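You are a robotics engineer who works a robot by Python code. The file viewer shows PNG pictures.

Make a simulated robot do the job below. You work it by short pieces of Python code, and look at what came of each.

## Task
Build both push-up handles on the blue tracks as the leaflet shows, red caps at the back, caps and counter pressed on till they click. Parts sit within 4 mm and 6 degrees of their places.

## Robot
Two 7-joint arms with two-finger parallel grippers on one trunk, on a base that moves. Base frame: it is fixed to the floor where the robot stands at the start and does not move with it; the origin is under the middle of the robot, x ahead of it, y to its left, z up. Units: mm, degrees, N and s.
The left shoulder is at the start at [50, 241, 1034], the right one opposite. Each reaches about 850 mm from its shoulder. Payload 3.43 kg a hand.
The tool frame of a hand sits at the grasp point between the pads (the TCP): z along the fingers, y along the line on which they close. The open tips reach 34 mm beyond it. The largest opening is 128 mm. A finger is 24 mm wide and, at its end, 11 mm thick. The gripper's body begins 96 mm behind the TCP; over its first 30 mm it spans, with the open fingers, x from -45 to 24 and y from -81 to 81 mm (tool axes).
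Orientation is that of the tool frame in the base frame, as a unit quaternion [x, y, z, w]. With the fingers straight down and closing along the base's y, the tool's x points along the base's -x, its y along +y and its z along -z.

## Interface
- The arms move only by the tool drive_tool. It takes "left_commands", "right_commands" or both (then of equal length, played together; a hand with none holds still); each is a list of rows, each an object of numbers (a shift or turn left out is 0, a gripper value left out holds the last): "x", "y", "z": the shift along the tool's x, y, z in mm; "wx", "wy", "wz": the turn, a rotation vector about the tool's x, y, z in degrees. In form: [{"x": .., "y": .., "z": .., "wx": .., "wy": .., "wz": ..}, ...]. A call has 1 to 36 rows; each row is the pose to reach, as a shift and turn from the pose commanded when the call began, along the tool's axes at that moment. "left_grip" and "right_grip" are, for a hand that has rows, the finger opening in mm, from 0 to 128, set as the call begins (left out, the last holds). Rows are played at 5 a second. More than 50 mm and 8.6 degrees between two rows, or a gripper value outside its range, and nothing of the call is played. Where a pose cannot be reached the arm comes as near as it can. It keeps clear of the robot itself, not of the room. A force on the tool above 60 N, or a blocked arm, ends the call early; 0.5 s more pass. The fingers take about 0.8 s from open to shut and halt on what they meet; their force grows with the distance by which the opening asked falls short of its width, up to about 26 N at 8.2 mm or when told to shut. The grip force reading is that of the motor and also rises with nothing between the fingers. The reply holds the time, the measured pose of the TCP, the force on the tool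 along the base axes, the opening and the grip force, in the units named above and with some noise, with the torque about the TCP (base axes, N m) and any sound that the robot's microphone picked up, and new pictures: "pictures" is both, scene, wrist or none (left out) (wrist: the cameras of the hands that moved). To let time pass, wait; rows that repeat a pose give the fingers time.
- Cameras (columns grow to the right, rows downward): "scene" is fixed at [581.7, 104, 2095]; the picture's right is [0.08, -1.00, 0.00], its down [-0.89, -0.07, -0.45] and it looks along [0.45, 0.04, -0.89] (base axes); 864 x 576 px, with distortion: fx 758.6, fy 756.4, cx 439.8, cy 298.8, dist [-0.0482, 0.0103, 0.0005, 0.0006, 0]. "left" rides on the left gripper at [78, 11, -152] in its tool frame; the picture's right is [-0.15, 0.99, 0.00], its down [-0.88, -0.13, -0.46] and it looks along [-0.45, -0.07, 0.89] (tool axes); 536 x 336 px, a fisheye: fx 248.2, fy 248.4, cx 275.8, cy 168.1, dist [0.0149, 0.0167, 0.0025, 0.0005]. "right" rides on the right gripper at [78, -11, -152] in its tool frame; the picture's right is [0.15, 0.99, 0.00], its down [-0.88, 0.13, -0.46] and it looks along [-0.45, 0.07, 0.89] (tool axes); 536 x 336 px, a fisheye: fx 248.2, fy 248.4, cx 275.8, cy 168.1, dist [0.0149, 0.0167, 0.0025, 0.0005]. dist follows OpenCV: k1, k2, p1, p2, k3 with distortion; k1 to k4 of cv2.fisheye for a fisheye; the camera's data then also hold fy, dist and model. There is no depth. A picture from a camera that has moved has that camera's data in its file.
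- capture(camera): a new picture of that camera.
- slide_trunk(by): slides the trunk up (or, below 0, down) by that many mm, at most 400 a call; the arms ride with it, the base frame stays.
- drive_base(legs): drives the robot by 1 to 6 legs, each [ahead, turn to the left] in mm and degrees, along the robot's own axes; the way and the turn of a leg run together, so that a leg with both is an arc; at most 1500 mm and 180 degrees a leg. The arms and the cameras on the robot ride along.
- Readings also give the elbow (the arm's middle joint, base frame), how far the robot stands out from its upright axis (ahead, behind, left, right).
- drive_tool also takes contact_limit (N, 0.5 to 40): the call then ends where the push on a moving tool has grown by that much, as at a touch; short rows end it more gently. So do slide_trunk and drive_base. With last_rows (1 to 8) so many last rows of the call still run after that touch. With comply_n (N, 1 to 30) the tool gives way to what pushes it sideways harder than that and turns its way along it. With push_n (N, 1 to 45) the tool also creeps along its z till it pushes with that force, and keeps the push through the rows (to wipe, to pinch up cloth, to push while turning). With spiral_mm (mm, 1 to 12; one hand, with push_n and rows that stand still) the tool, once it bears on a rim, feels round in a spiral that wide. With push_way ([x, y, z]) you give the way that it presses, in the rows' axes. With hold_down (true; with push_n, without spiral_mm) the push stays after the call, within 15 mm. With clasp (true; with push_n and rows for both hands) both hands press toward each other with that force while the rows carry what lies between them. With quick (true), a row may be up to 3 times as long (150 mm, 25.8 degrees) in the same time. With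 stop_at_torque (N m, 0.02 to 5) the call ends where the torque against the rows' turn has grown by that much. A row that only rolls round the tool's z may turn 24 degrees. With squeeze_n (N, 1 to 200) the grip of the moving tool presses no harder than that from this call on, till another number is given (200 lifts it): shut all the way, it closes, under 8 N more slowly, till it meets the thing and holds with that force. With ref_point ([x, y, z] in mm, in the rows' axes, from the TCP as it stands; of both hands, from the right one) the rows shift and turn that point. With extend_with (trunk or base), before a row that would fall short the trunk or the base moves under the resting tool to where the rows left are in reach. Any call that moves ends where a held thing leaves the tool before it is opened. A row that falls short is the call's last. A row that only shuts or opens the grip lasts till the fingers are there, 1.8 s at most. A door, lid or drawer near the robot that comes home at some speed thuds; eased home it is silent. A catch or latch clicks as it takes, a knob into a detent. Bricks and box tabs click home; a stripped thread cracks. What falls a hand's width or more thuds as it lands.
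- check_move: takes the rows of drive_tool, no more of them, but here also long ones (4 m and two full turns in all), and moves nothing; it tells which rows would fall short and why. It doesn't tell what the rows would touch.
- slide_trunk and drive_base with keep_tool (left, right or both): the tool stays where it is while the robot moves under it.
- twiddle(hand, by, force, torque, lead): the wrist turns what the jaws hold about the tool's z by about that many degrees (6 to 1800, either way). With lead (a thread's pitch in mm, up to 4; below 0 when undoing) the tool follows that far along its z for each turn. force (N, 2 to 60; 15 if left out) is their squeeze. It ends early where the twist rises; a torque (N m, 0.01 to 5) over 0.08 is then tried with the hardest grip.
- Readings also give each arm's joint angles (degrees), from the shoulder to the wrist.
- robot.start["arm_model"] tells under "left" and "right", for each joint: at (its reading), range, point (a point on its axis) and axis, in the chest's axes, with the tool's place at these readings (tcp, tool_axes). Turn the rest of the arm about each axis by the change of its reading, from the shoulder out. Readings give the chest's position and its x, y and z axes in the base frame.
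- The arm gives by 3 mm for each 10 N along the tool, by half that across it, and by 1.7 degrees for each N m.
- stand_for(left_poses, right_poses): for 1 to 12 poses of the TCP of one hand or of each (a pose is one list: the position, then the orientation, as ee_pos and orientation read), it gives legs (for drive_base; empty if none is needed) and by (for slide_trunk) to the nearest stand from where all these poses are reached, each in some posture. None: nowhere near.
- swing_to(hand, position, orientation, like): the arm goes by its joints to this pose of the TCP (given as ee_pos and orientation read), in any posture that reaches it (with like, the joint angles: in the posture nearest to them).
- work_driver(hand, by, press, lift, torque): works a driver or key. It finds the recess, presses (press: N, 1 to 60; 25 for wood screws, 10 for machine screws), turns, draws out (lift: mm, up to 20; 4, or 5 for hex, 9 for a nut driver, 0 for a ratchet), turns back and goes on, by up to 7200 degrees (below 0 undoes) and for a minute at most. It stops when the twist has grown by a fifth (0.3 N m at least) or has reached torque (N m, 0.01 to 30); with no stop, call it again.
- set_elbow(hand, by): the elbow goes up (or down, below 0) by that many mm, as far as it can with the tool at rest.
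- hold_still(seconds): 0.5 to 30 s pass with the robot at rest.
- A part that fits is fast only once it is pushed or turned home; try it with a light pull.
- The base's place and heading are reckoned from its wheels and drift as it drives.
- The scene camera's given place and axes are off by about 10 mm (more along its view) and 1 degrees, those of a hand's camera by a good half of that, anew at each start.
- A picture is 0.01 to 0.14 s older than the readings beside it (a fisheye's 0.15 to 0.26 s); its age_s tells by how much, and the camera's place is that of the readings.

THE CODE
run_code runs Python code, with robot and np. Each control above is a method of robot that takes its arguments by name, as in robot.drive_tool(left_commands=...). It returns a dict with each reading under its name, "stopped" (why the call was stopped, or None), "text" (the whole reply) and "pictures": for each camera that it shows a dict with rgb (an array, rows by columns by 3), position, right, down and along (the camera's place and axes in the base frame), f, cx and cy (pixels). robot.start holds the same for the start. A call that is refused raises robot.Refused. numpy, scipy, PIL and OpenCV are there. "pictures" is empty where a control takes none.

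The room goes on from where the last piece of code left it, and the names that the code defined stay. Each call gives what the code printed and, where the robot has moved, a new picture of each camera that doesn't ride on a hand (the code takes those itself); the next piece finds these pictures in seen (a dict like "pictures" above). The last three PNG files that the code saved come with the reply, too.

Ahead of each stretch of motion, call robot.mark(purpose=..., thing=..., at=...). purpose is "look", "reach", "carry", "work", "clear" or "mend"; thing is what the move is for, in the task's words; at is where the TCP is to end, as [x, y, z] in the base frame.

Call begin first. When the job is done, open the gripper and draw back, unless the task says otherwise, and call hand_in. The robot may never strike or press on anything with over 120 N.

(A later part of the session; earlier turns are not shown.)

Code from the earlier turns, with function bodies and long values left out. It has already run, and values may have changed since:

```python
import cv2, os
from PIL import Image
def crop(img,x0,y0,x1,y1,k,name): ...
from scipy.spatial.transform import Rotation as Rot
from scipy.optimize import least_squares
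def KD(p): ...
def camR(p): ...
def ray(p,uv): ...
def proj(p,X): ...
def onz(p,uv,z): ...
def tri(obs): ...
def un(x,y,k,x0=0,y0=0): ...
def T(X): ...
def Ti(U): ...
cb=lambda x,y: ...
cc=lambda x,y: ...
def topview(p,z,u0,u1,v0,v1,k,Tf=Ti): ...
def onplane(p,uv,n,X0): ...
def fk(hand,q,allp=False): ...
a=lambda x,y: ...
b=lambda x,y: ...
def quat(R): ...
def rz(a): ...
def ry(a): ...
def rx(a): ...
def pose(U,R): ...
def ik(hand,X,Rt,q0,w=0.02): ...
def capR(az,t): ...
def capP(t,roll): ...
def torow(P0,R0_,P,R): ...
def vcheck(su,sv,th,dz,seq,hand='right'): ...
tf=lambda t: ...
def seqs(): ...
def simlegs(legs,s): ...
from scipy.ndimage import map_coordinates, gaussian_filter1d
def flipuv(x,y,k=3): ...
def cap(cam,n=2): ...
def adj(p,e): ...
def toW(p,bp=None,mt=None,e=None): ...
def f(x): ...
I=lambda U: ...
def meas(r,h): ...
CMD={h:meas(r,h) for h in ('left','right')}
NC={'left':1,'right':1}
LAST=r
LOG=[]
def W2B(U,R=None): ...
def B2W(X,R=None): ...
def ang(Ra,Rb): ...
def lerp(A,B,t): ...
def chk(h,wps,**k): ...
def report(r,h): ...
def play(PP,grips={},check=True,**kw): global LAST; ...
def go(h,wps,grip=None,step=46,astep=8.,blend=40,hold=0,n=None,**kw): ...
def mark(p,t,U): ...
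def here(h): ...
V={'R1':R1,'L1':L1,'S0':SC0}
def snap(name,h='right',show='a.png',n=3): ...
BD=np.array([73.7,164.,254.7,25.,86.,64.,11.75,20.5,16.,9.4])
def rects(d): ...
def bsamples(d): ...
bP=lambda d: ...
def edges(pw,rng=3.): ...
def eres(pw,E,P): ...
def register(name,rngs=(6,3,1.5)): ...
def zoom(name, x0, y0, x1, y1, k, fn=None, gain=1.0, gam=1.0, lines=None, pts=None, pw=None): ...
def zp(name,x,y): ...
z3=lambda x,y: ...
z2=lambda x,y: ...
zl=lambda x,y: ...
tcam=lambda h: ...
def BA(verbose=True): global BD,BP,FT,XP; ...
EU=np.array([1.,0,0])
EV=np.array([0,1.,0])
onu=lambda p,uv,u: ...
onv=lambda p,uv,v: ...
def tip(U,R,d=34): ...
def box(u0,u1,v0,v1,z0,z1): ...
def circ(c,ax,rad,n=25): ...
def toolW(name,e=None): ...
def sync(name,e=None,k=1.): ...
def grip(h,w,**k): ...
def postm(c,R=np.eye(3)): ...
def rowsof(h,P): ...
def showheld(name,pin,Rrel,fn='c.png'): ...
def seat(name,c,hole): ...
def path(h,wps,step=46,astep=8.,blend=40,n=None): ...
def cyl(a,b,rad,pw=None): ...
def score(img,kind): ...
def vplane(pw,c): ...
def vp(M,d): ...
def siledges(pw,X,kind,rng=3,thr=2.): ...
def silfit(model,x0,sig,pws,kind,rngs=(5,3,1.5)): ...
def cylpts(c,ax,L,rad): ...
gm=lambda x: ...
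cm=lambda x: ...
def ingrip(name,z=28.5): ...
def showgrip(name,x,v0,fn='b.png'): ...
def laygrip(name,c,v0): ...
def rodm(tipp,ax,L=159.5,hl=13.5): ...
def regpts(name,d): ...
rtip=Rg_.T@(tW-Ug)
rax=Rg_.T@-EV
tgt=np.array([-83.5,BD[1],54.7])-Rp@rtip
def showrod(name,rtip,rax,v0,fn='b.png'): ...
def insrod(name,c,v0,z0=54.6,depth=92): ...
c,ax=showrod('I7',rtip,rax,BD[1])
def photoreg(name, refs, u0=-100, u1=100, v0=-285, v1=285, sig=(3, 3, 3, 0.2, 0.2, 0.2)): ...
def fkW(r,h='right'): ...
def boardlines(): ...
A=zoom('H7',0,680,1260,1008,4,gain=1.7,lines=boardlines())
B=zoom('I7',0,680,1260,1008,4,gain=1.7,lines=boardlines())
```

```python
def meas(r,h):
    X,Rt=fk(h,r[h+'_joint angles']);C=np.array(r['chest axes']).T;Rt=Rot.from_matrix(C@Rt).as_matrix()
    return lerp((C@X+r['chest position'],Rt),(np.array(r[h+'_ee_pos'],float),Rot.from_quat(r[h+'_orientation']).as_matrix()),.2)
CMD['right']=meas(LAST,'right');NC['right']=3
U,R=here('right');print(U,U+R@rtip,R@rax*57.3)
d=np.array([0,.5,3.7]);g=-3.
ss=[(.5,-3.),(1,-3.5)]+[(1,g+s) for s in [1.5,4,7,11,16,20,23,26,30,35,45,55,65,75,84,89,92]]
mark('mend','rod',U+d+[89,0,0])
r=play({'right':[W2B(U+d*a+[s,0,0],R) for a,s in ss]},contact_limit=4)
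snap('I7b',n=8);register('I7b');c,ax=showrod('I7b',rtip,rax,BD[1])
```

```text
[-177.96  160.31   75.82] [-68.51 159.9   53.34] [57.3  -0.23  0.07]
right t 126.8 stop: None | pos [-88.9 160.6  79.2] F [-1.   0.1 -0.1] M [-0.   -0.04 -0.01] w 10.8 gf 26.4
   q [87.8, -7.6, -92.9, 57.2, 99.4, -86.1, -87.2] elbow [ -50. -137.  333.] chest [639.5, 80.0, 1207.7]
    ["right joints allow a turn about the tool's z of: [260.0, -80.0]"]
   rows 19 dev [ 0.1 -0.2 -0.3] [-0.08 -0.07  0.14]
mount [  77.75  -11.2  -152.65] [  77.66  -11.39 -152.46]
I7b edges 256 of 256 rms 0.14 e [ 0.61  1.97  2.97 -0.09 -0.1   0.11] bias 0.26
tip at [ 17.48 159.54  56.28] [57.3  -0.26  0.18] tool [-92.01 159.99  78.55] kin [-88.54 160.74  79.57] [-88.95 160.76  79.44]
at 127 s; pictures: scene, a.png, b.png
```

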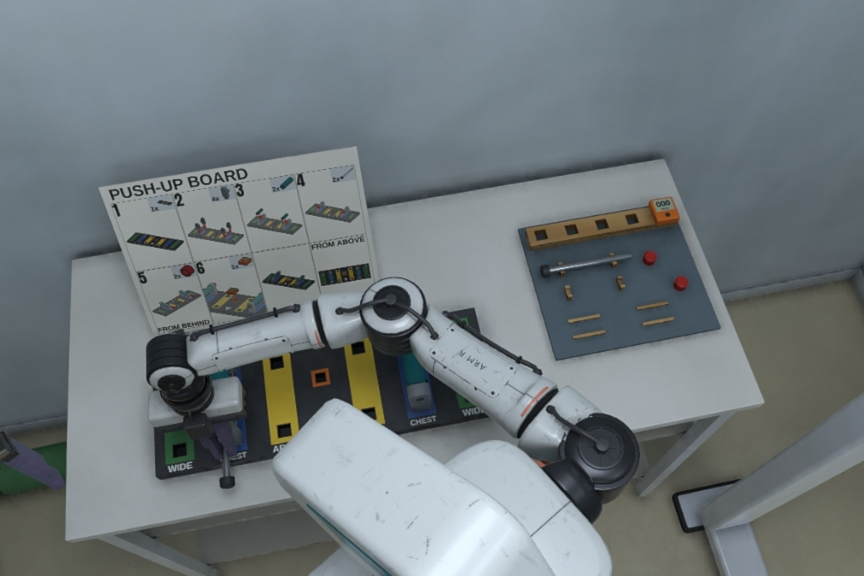

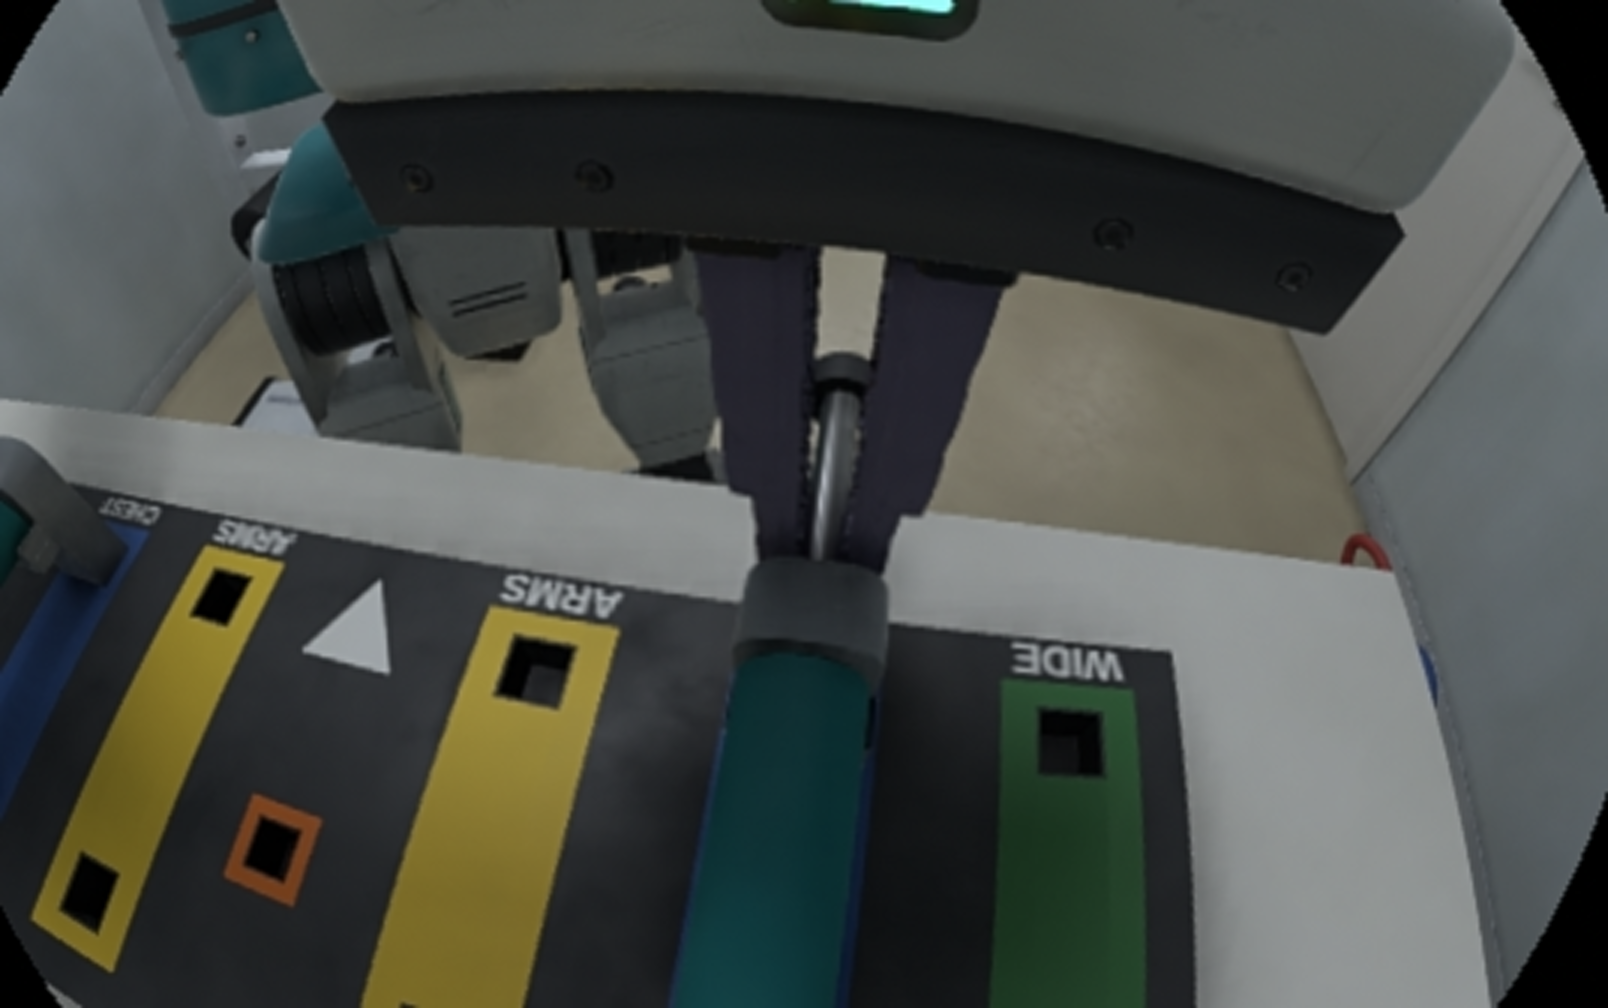

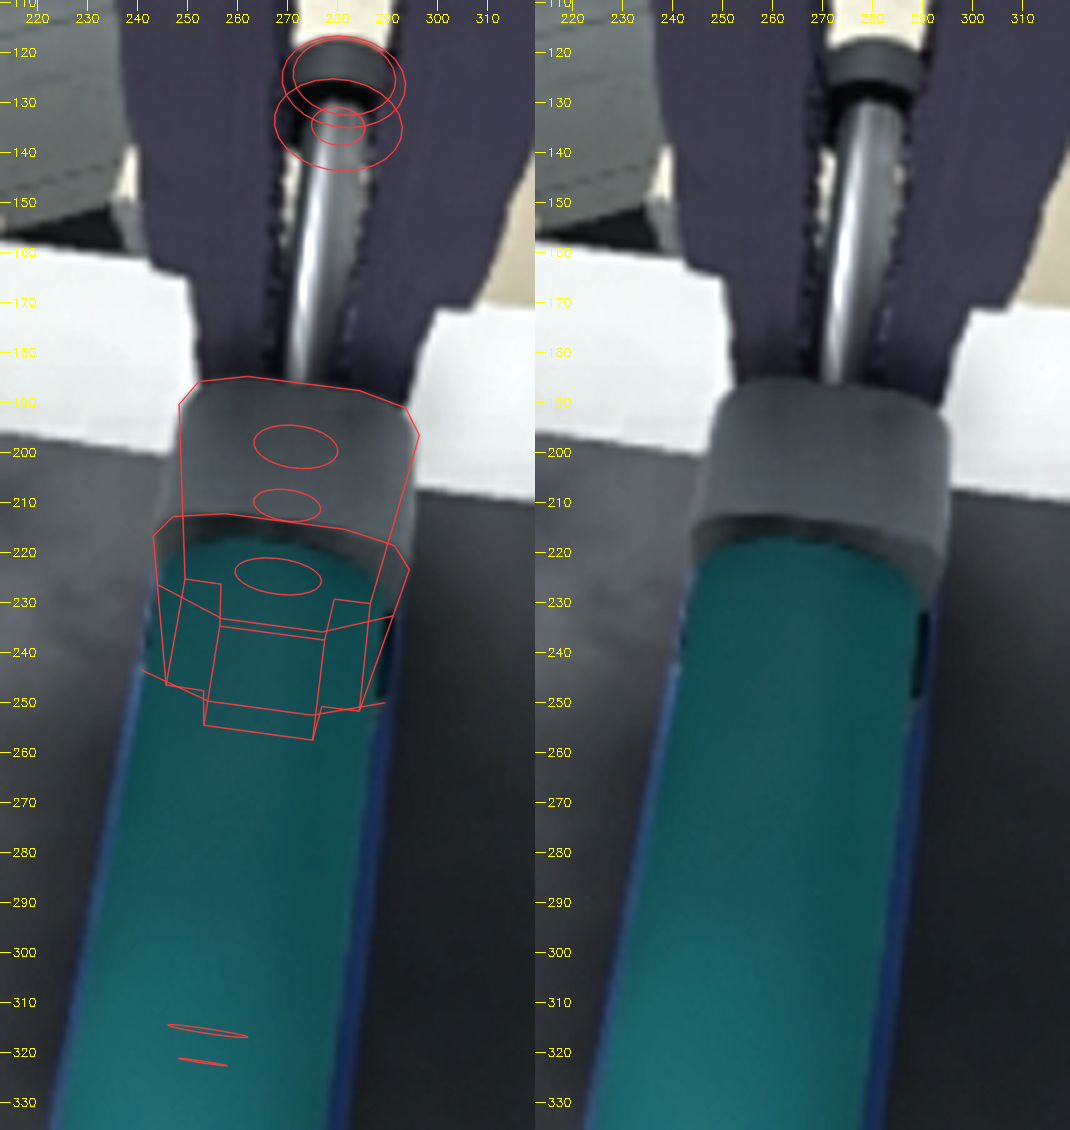

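```python
U,R=here('right');F0=U+R@[0,0,22.7];print(F0)
Rh2=rz(180)@tf(3)
mark('reach','rod',tip(F0+[-61.3,0,-1],Rh2,23)[0])
grip('right',36)
r=go('right',[tip(F0+[-61.3,0,-1],Rh2,23)],step=25,hold=1)
snap('J7',n=8);register('J7')
def showhead(name,tu,v0,z0=54,fn='b.png'):
    e=V[name]['efree'];Uh,Rh=toolW(name,e);print('finger point',Uh+Rh@[0,0,23],'cmd',here('right')[0]+here('right')[1]@[0,0,23])
    L=rodm([tu,v0,z0],EU)+postm([-BD[5],v0,54.7],rz(180))
    A=zoom(name,660,400,1000,900,7,gain=1.7,lines=L,pw=toW(V[name],e=e));B=zoom(name,660,400,1000,900,7,gain=1.7)
    Image.fromarray(np.hstack([A,B])).save(fn)
showhead('J7',18.5,160)
```

```text
[-92.84 160.8   57.07]
right t 127.5 stop: None | pos [-88.9 160.6  79.2] F [-0.8  0.6  0.4] M [0.02 0.   0.  ] w 36.1 gf 0.0
   q [87.8, -7.6, -92.9, 57.2, 99.4, -86.1, -87.1] elbow [ -50. -137.  333.] chest [639.6, 80.0, 1207.8]
    ["right joints allow a turn about the tool's z of: [260.0, -80.0]"]
   rows 1 dev [ 0.1 -0.2 -0.2] [-0.08 -0.05  0.03]
right t 129.2 stop: None | pos [-151.7  160.6   80. ] F [-1.   0.   0.7] M [-0.03 -0.   -0.02] w 36.1 gf 0.1
   q [91.2, -10.8, -96.7, 69.7, 96.7, -83.2, -71.3] elbow [ -61. -127.  346.] chest [640.6, 79.9, 1207.5]
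    ["right joints allow a turn about the tool's z of: [250.0, -100.0]"]
   rows 7 dev [ 1.3 -0.2  0.9] [-0.33  0.22 -0.23]
mount [  76.09  -11.65 -150.84] [  77.56  -11.89 -151.34]
J7 edges 157 of 157 rms 0.16 e [ 0.77 -0.73  0.09 -0.05 -0.07  0.06] bias 0.25
finger point [-153.84  160.63   55.35] cmd [-153.91  160.73   56.26]
at 129 s; pictures: scene, a.png, b.png
```

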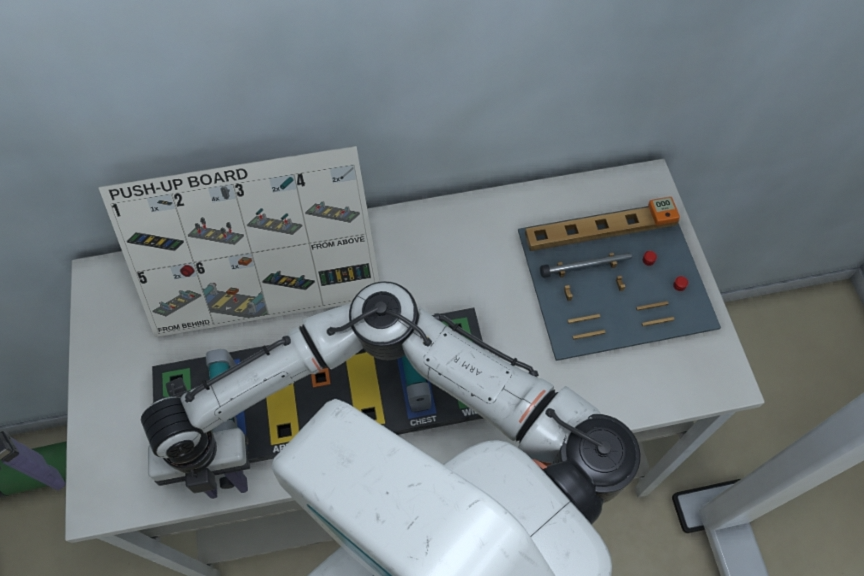

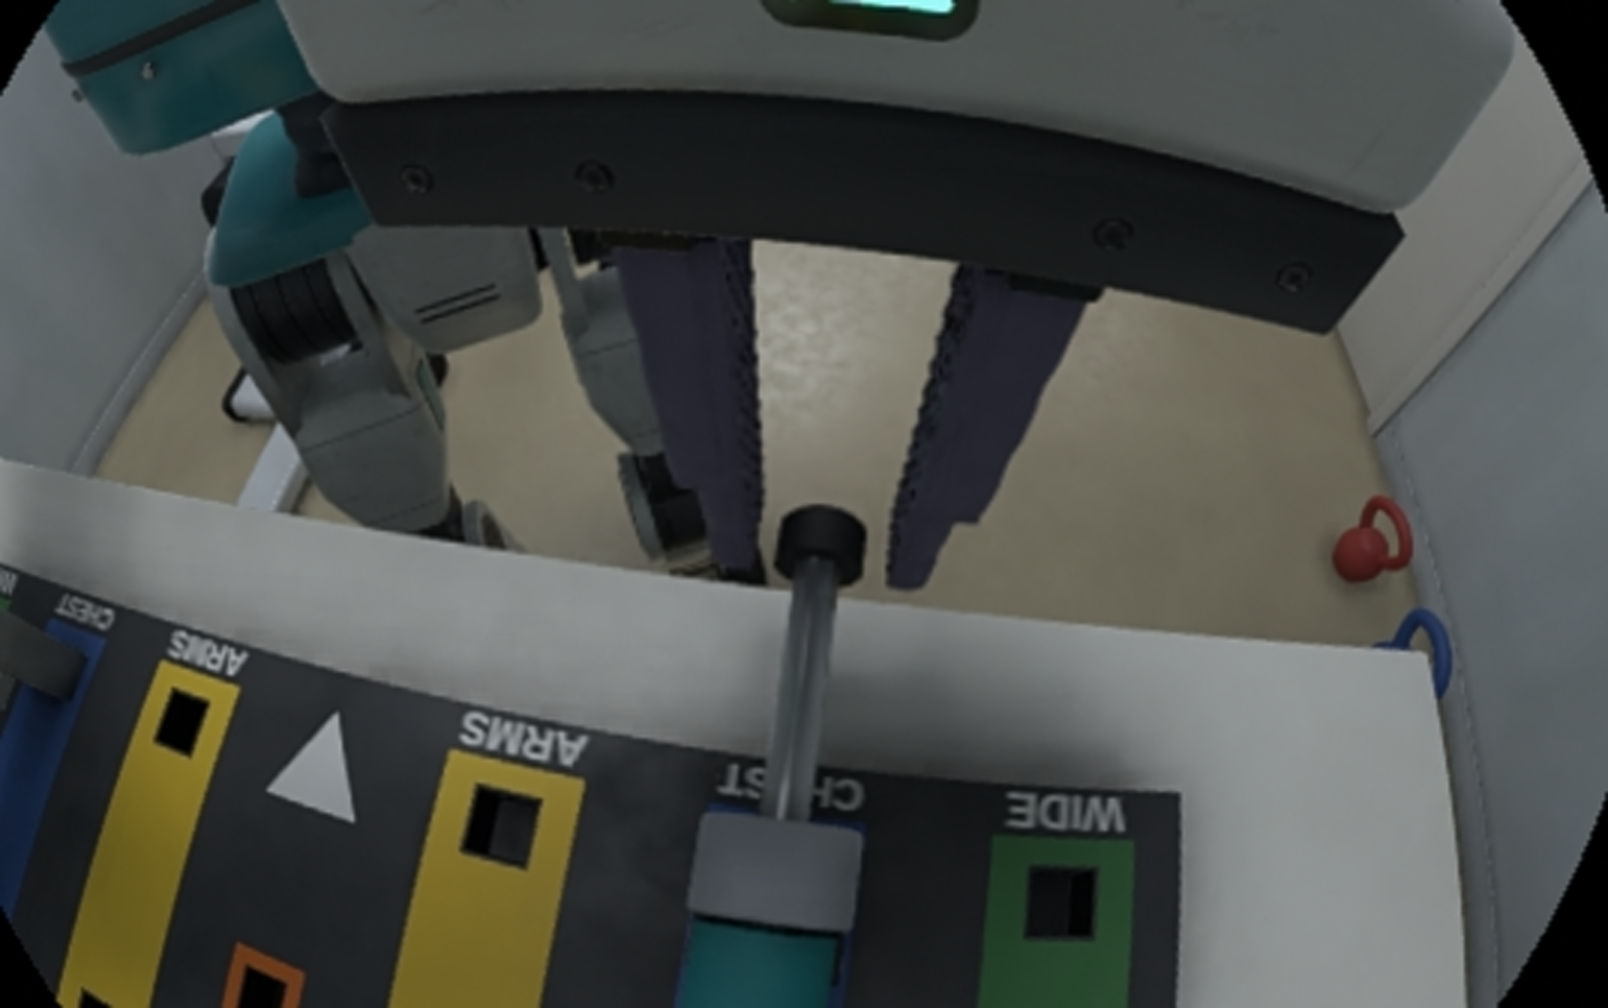

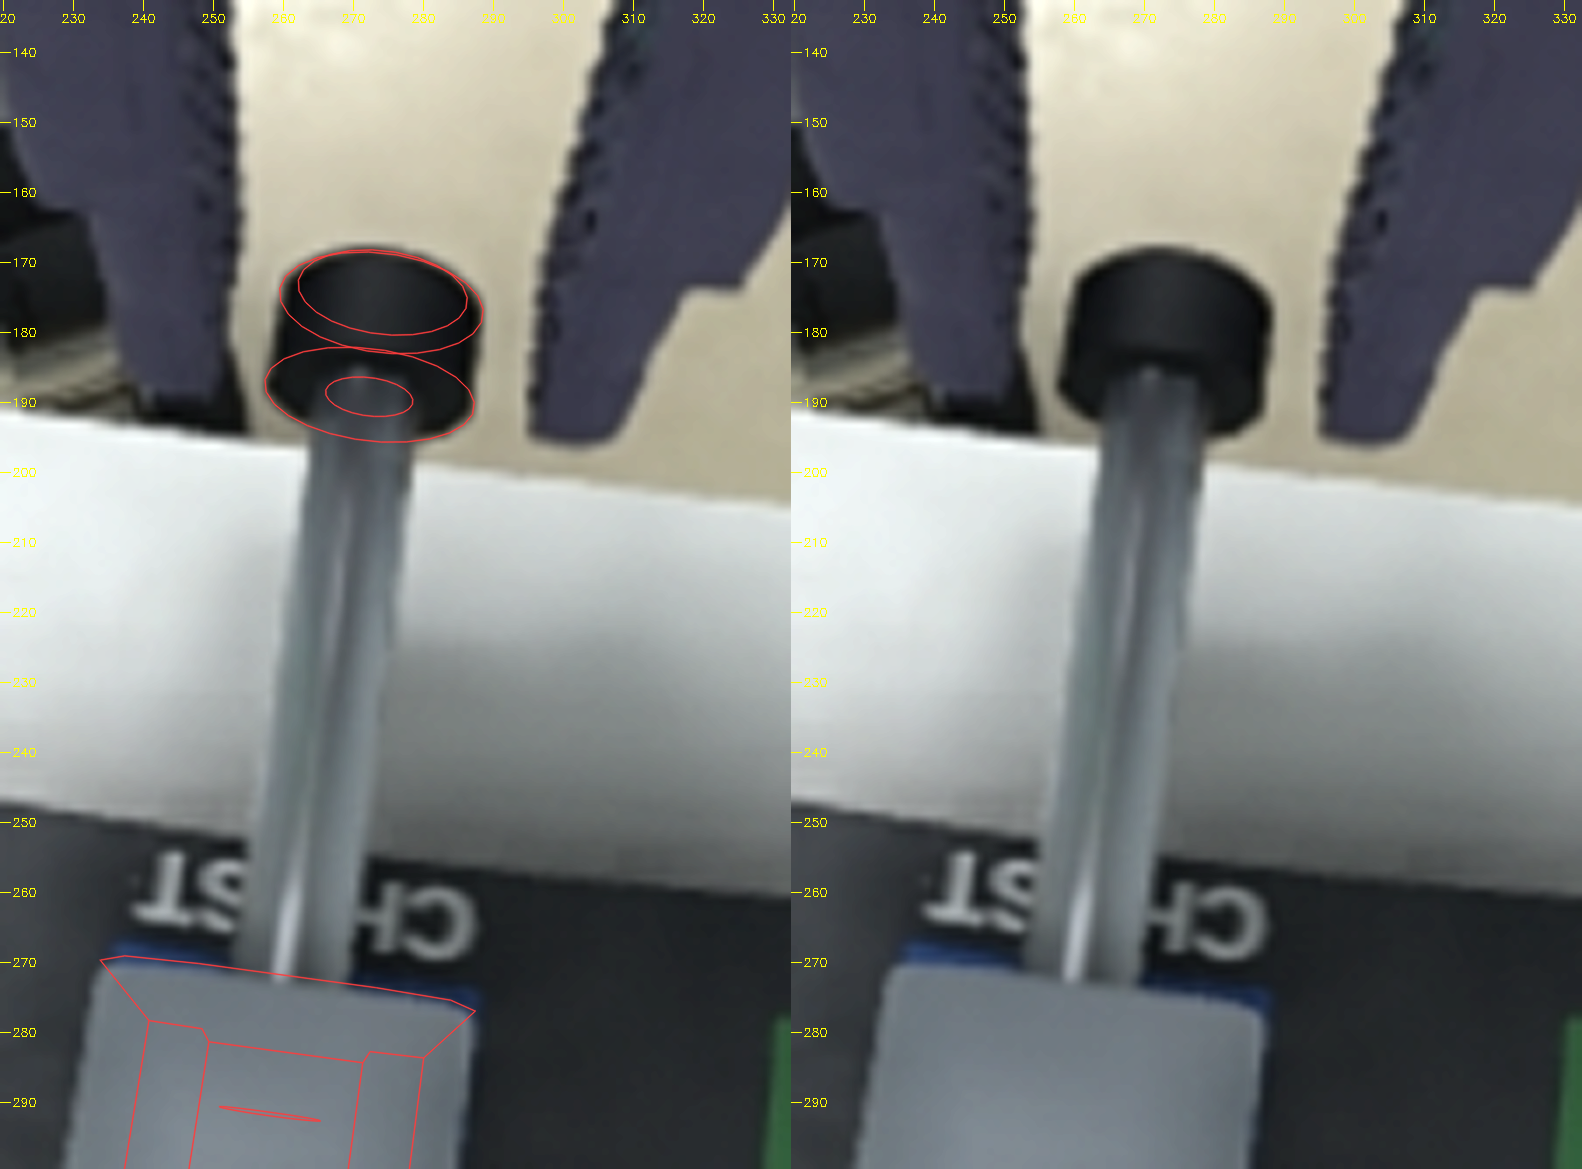

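```python
def pushhome(rest,dv=0,dz=0):
    U,R=here('right');mark('work','rod',U+[rest,0,0])
    ss=[4,9,14,19,24,28,31,33.5,36,39,43,48,53,rest-10,rest-6,rest-3,rest-1,rest+1,rest+3,rest+4.5]
    r=play({'right':[W2B(U+[s,dv*min(1,s/20),dz*min(1,s/20)],R) for s in ss]},contact_limit=4);print('went',here('right')[0]-U);return r
U,R=here('right')
r=play({'right':[W2B(U+[-2,-.4,0],R)]*4},{'right':0},check=False)
assert 21<r['right_width']<25.5
r=pushhome(68,0,.5)
snap('K7',n=8);register('K7');showhead('K7',86,160)
```

```text
right t 130.1 stop: None | pos [-154.2  160.2   80.2] F [ 0.3 -0.4 -0.7] M [-0.03 -0.02 -0.03] w 23.3 gf 25.8
   q [91.3, -10.4, -96.6, 71.0, 96.3, -82.7, -70.5] elbow [ -62. -129.  345.] chest [640.6, 79.9, 1207.5]
    ["right joints allow a turn about the tool's z of: [240.0, -100.0]"]
   rows 4 dev [ 0.5 -0.1  1. ] [ 0.3   0.05 -0.1 ]
right t 134.5 stop: stopped in row 20 (right hand): the force on the tool changed by as much as was asked; the commanded pose now lies on the row's line, as far along as the tool got | pos [-86.7 160.7  81.3] F [-2.  -0.2  1.2] M [0.04 0.03 0.02] w 23.3 gf 25.9
   q [90.4, -7.8, -96.4, 61.9, 96.6, -83.8, -82.0] elbow [ -53. -138.  342.] chest [639.5, 79.7, 1210.3]
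    ["right joints allow a turn about the tool's z of: [260.0, -90.0]", "stopped in row 20 (right hand): the force on the tool changed by as much as was asked; the commanded pose now lies on the row's line, as far along as the tool got"]
   rows 20 dev [-4.7  0.4  1.4] [ 0.25  0.16 -0.18]
went [68.12  0.45  1.55]
mount [  76.11  -11.38 -150.06] [  75.81  -11.35 -150.39]
K7 edges 285 of 285 rms 0.14 e [ 0.9  -0.55  0.13 -0.16 -0.07 -0.08] bias 0.24
finger point [-89.22 160.19  56.09] cmd [-87.75 160.88  58.  ]
at 135 s; pictures: scene, a.png, b.png
```

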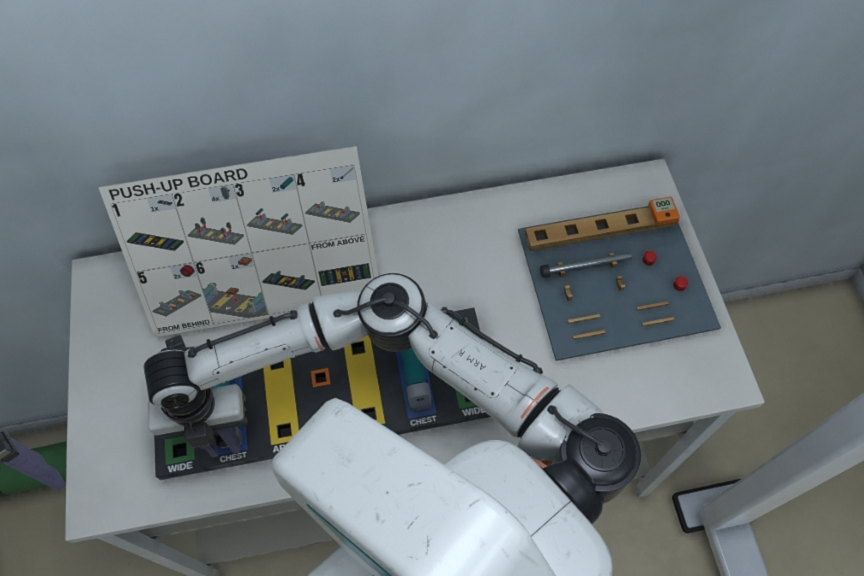

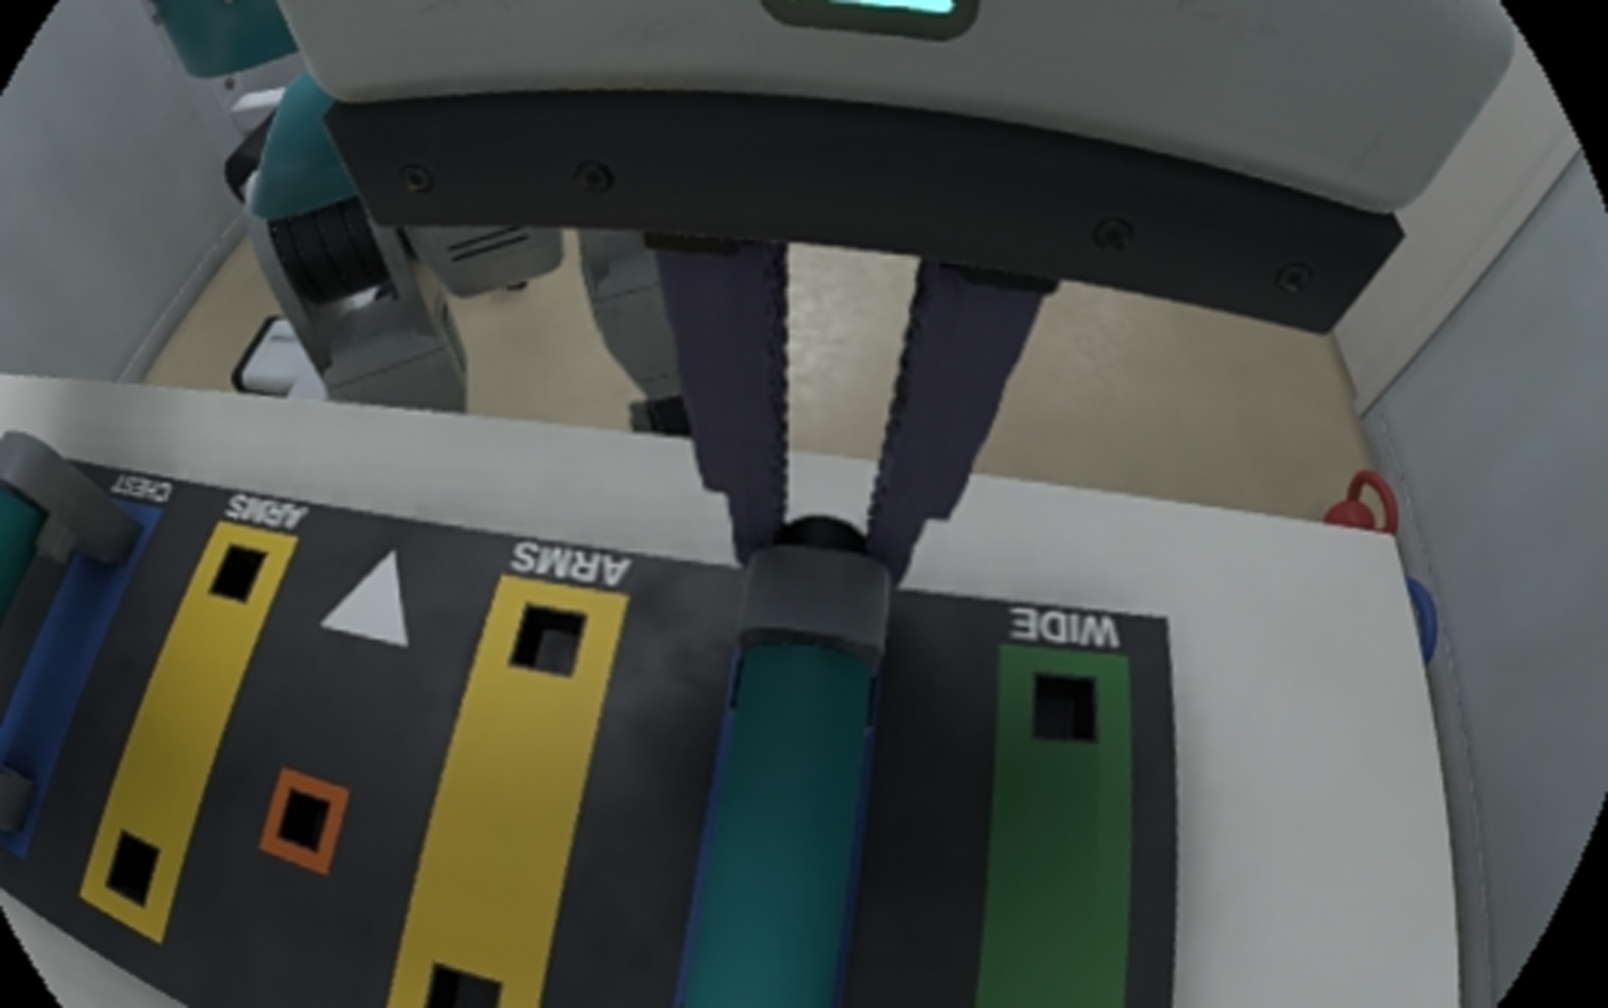

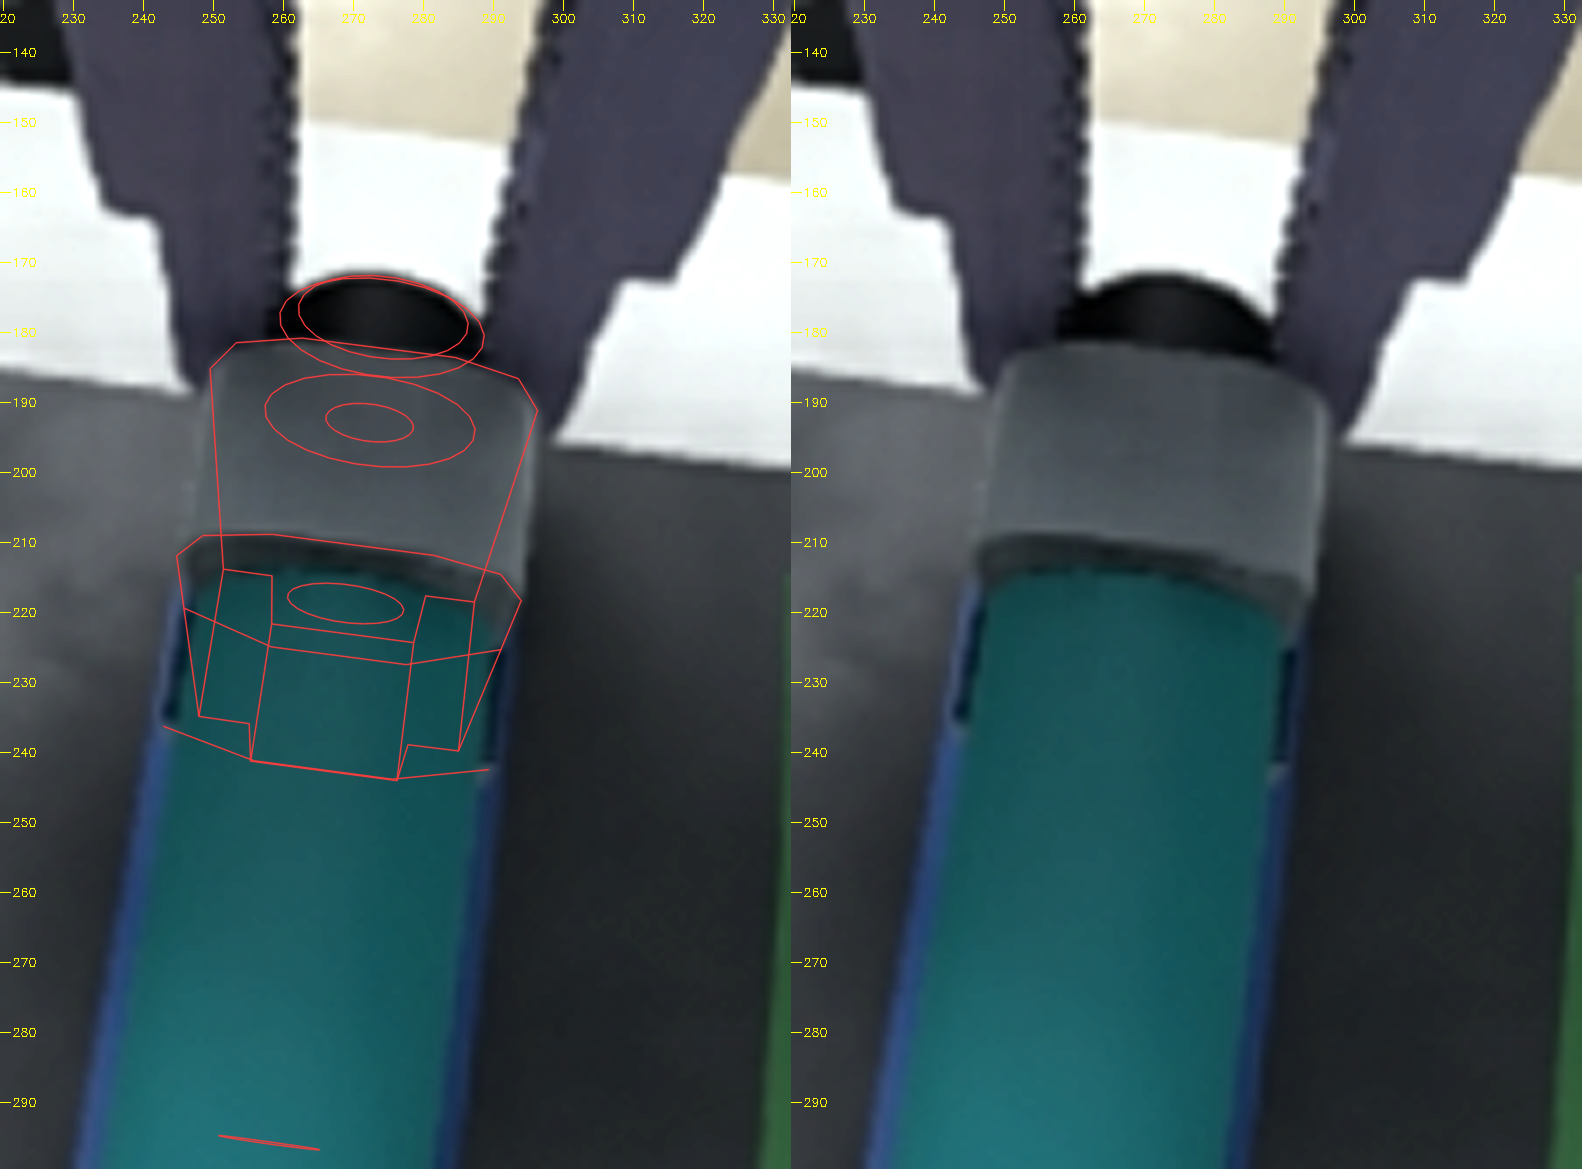

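```python
X,er=tri([(toW(V['H7']),flipuv(182,353)),(toW(V['R8']),flipuv(92,283)),(toW(V['R6']),flipuv(83,278))]);Cw=B2W(np.array(LAST['chest position']));print(X,er,rz(-28.6)@(X-Cw))
for k in ('H4','R8','H3'): print(k,(np.array([535,335])-proj(toW(V[k]),[[-270,-160,55],[-270,-185,110]]))*3)
Rr=rz(90)@tf(20);Rp=rz(180)@tf(20)
U,R=here('right')
w1=[(U+[-4,0,65],R),tip([140,-460,100],rz(98)@tf(19),25),tip([147.5,-499,30],Rr,25)]
print(chk('right',w1+[tip([147.5,-488,0],Rr,25),tip([140,-450,110],Rr,25),tip([-195,-180,105],Rp,25),tip([-203,-160,55],Rp,25),tip([-95,-160,55],Rp,25),tip([-160,-160,55],rz(180)@tf(9),25)]))
```

```text
[-409.13 -361.16  -27.81] [26.68, 15.9, 11.53] [ -66.22 -203.32 -372.43]
H4 [[285.62 497.05]
 [174.97 466.66]]
R8 [[400.51 -21.99]
 [351.42 -85.61]]
H3 [[103.12 451.07]
 [ -5.65 436.29]]
every row is in reach
at 135 s; pictures: scene
```

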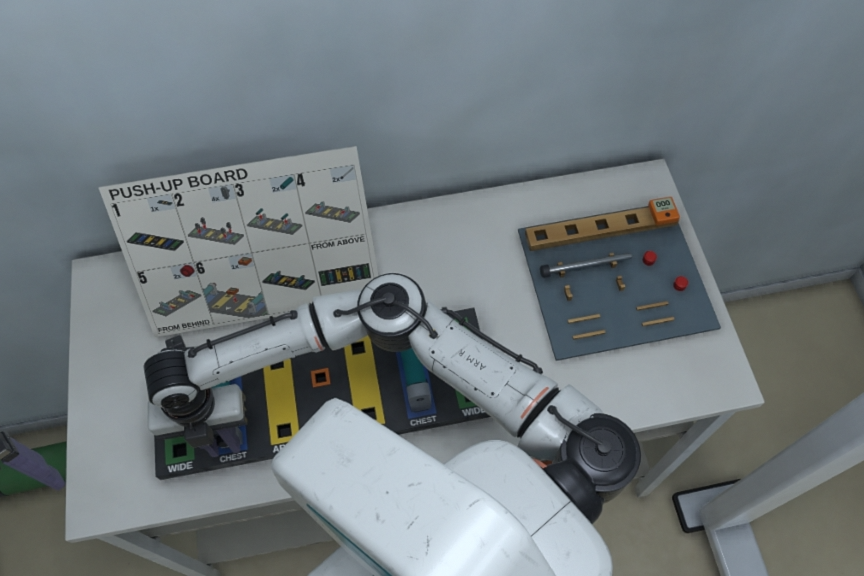

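```python
print([onv(toW(V['R4']),flipuv(*a_),-180) for a_ in [(247,105),(238,225),(215,5)]])
mark('clear','rod',U+[-4,0,60])
grip('right',40)
mark('reach','rod',tip([147.5,-488,-.7],Rr,25)[0])
r=go('right',w1,blend=35)
snap('R11',n=6)
print(toolW('R11')[0],here('right')[0])
RM=rodm([147.5,-601,-.6],-EV)
zoom('R11',680,380,1060,1008,6,'b.png',gain=1.5,lines=RM);
```

```text
[array([-198.98, -180.  ,  154.2 ]), array([-251.45, -180.  ,   58.47]), array([-202.82, -180.  ,  228.9 ])]
right t 135.3 stop: None | pos [-86.7 160.6  80.4] F [-0.3 -0.5 -0.5] M [ 0.01 -0.03  0.02] w 40.1 gf 0.1
   q [90.3, -7.8, -96.5, 61.9, 96.5, -83.8, -81.9] elbow [ -51. -141.  344.] chest [639.6, 79.9, 1210.3]
    ["right joints allow a turn about the tool's z of: [260.0, -90.0]"]
   rows 1 dev [-0.2 -0.2 -0.6] [-0.1  -0.05 -0.07]
right t 139.9 stop: None | pos [ 151.2 -507.2   55.9] F [ 0.1 -0.1 -0.2] M [-0.01 -0.04  0.01] w 40.1 gf 0.0
   q [79.0, 94.0, -92.8, 74.8, 114.7, -74.5, -86.8] elbow [-142. -612.  344.] chest [639.8, 80.0, 1210.7]
    ["right joints allow a turn about the tool's z of: [250.0, -80.0]"]
   rows 21 dev [3.7 0.3 2.4] [-0.23 -0.4   0.51]
mount [  78.53  -11.37 -151.24] [  77.31  -14.03 -152.9 ]
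[ 151.14 -508.06   54.49] [ 148.73 -507.44   54.29]
at 140 s; pictures: scene, a.png, b.png
```

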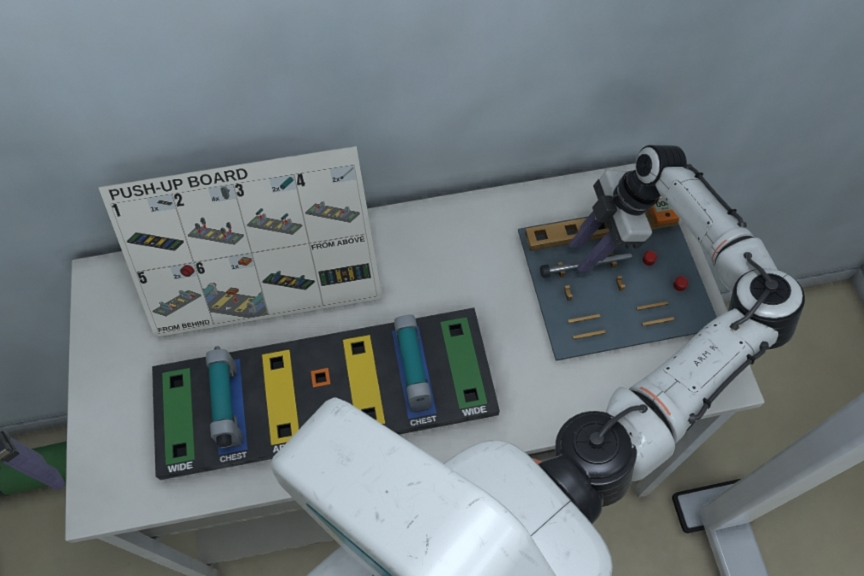

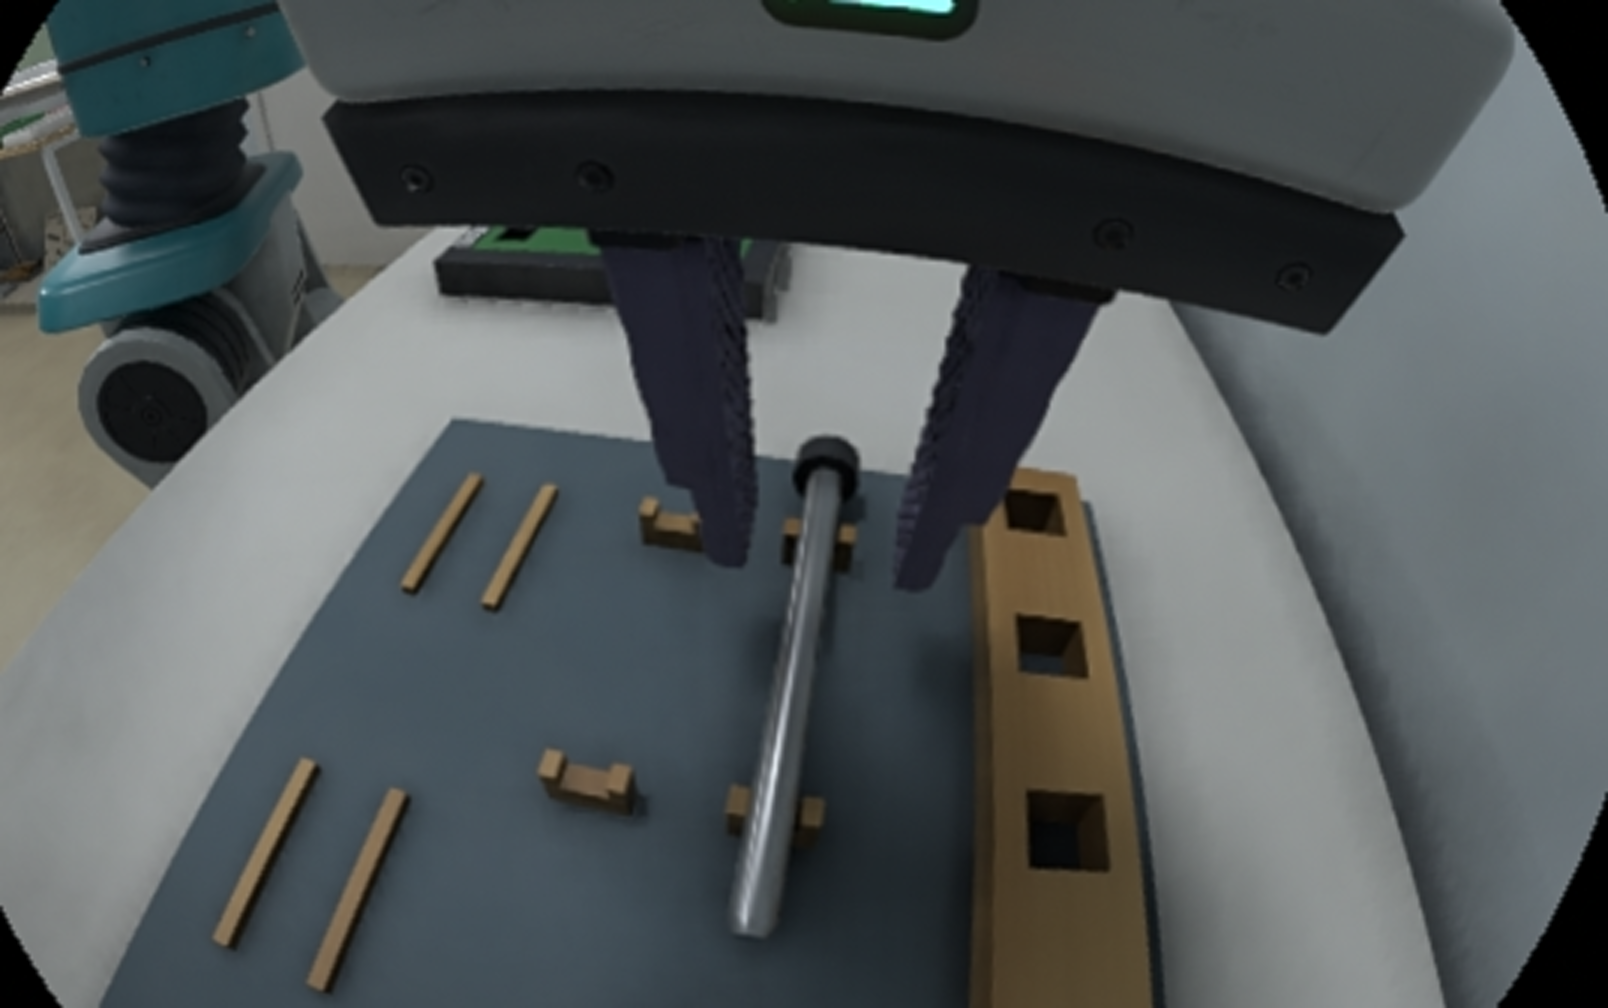

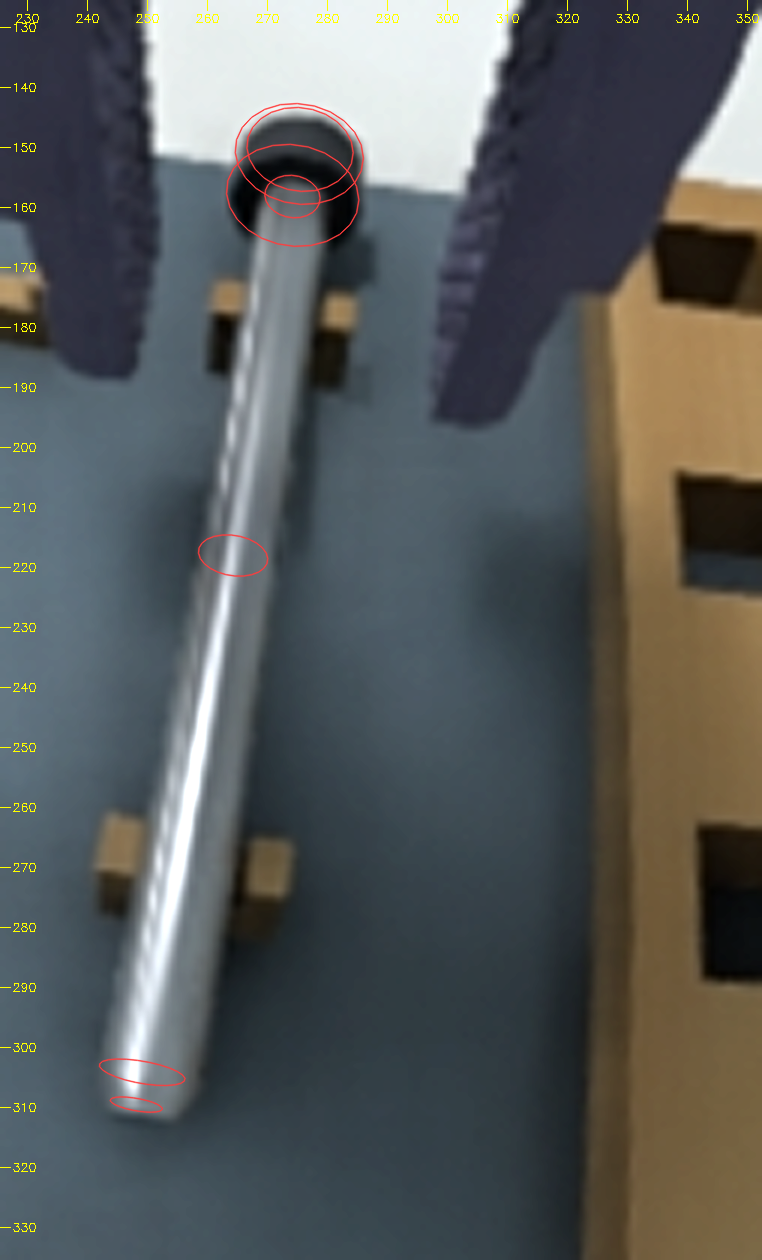

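```python
for ob in ([('R4',(236,222)),('R11',(301,165)),('H4',(252,340)),('H3',(140,298))],[('R4',(245,110)),('R11',(303,68)),('H4',(243,200))]):
    X,er=tri([(toW(V[k]),flipuv(*a_)) for k,a_ in ob]);print(X,er,rz(-28.6)@(X-Cw))
e=regpts('R11',dict(trayFL=(453,418),sock0=(1058,494),sock1=(1065,535),sock2=(1007,528)));print(toolW('R11',e)[0])
CMD['right']=meas(LAST,'right');sync('R11',e,.4)
r=go('right',[tip([147.7,-489,-.7],Rr,25)],step=16,grip=30)
assert np.linalg.norm(r['right_contact_force'])<4
r=grip('right',0)
snap('G8',n=8)
print(toolW('G8')[0],here('right')[0],fkW(LAST)[0])
zoom('G8',680,330,1060,1008,6,'b.png',gain=1.5,lines=RM);
```

```text
[-465.46    2.83  -29.64] [0.16, 0.04, 0.95, 0.69] [  58.57  143.22 -374.27]
[-425.49   17.99   81.28] [5.28, 5.12, 4.94] [ 100.91  137.4  -263.34]
R11 [ 0.09  0.56  0.23 -0.06  0.01  0.08] 0.35114095467043777
[ 150.92 -507.41   54.86]
sync [-0.26 -0.19 -1.02] [-0.14  0.06 -0.02]
right t 141.4 stop: None | pos [ 147.2 -496.7   23.6] F [-0.   0.5  0.2] M [-0.   -0.01  0.02] w 29.8 gf 0.1
   q [75.7, 92.5, -95.6, 75.4, 116.8, -68.7, -86.8] elbow [-134. -606.  342.] chest [639.7, 79.9, 1210.7]
    ["right joints allow a turn about the tool's z of: [260.0, -80.0]"]
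   rows 6 dev [-0.5  0.9  0.8] [-0.19  0.14 -0.02]
right t 142.4 stop: None | pos [ 147.5 -496.7   23.5] F [ 2.5 -0.5 -0.1] M [-0.01 -0.04 -0.03] w 11.0 gf 25.8
   q [75.7, 92.5, -95.6, 75.4, 116.8, -68.7, -86.9] elbow [-134. -606.  342.] chest [639.8, 79.9, 1210.7]
    ["right joints allow a turn about the tool's z of: [260.0, -80.0]"]
   rows 1 dev [-0.1  0.7  0.6] [-0.15  0.08  0.06]
mount [  77.7   -11.19 -149.9 ] [  76.69  -11.31 -150.3 ]
[ 147.46 -495.95   21.49] [ 147.58 -497.23   23.07] [ 147.37 -496.82   23.43]
at 142 s; pictures: scene, a.png, b.png
```

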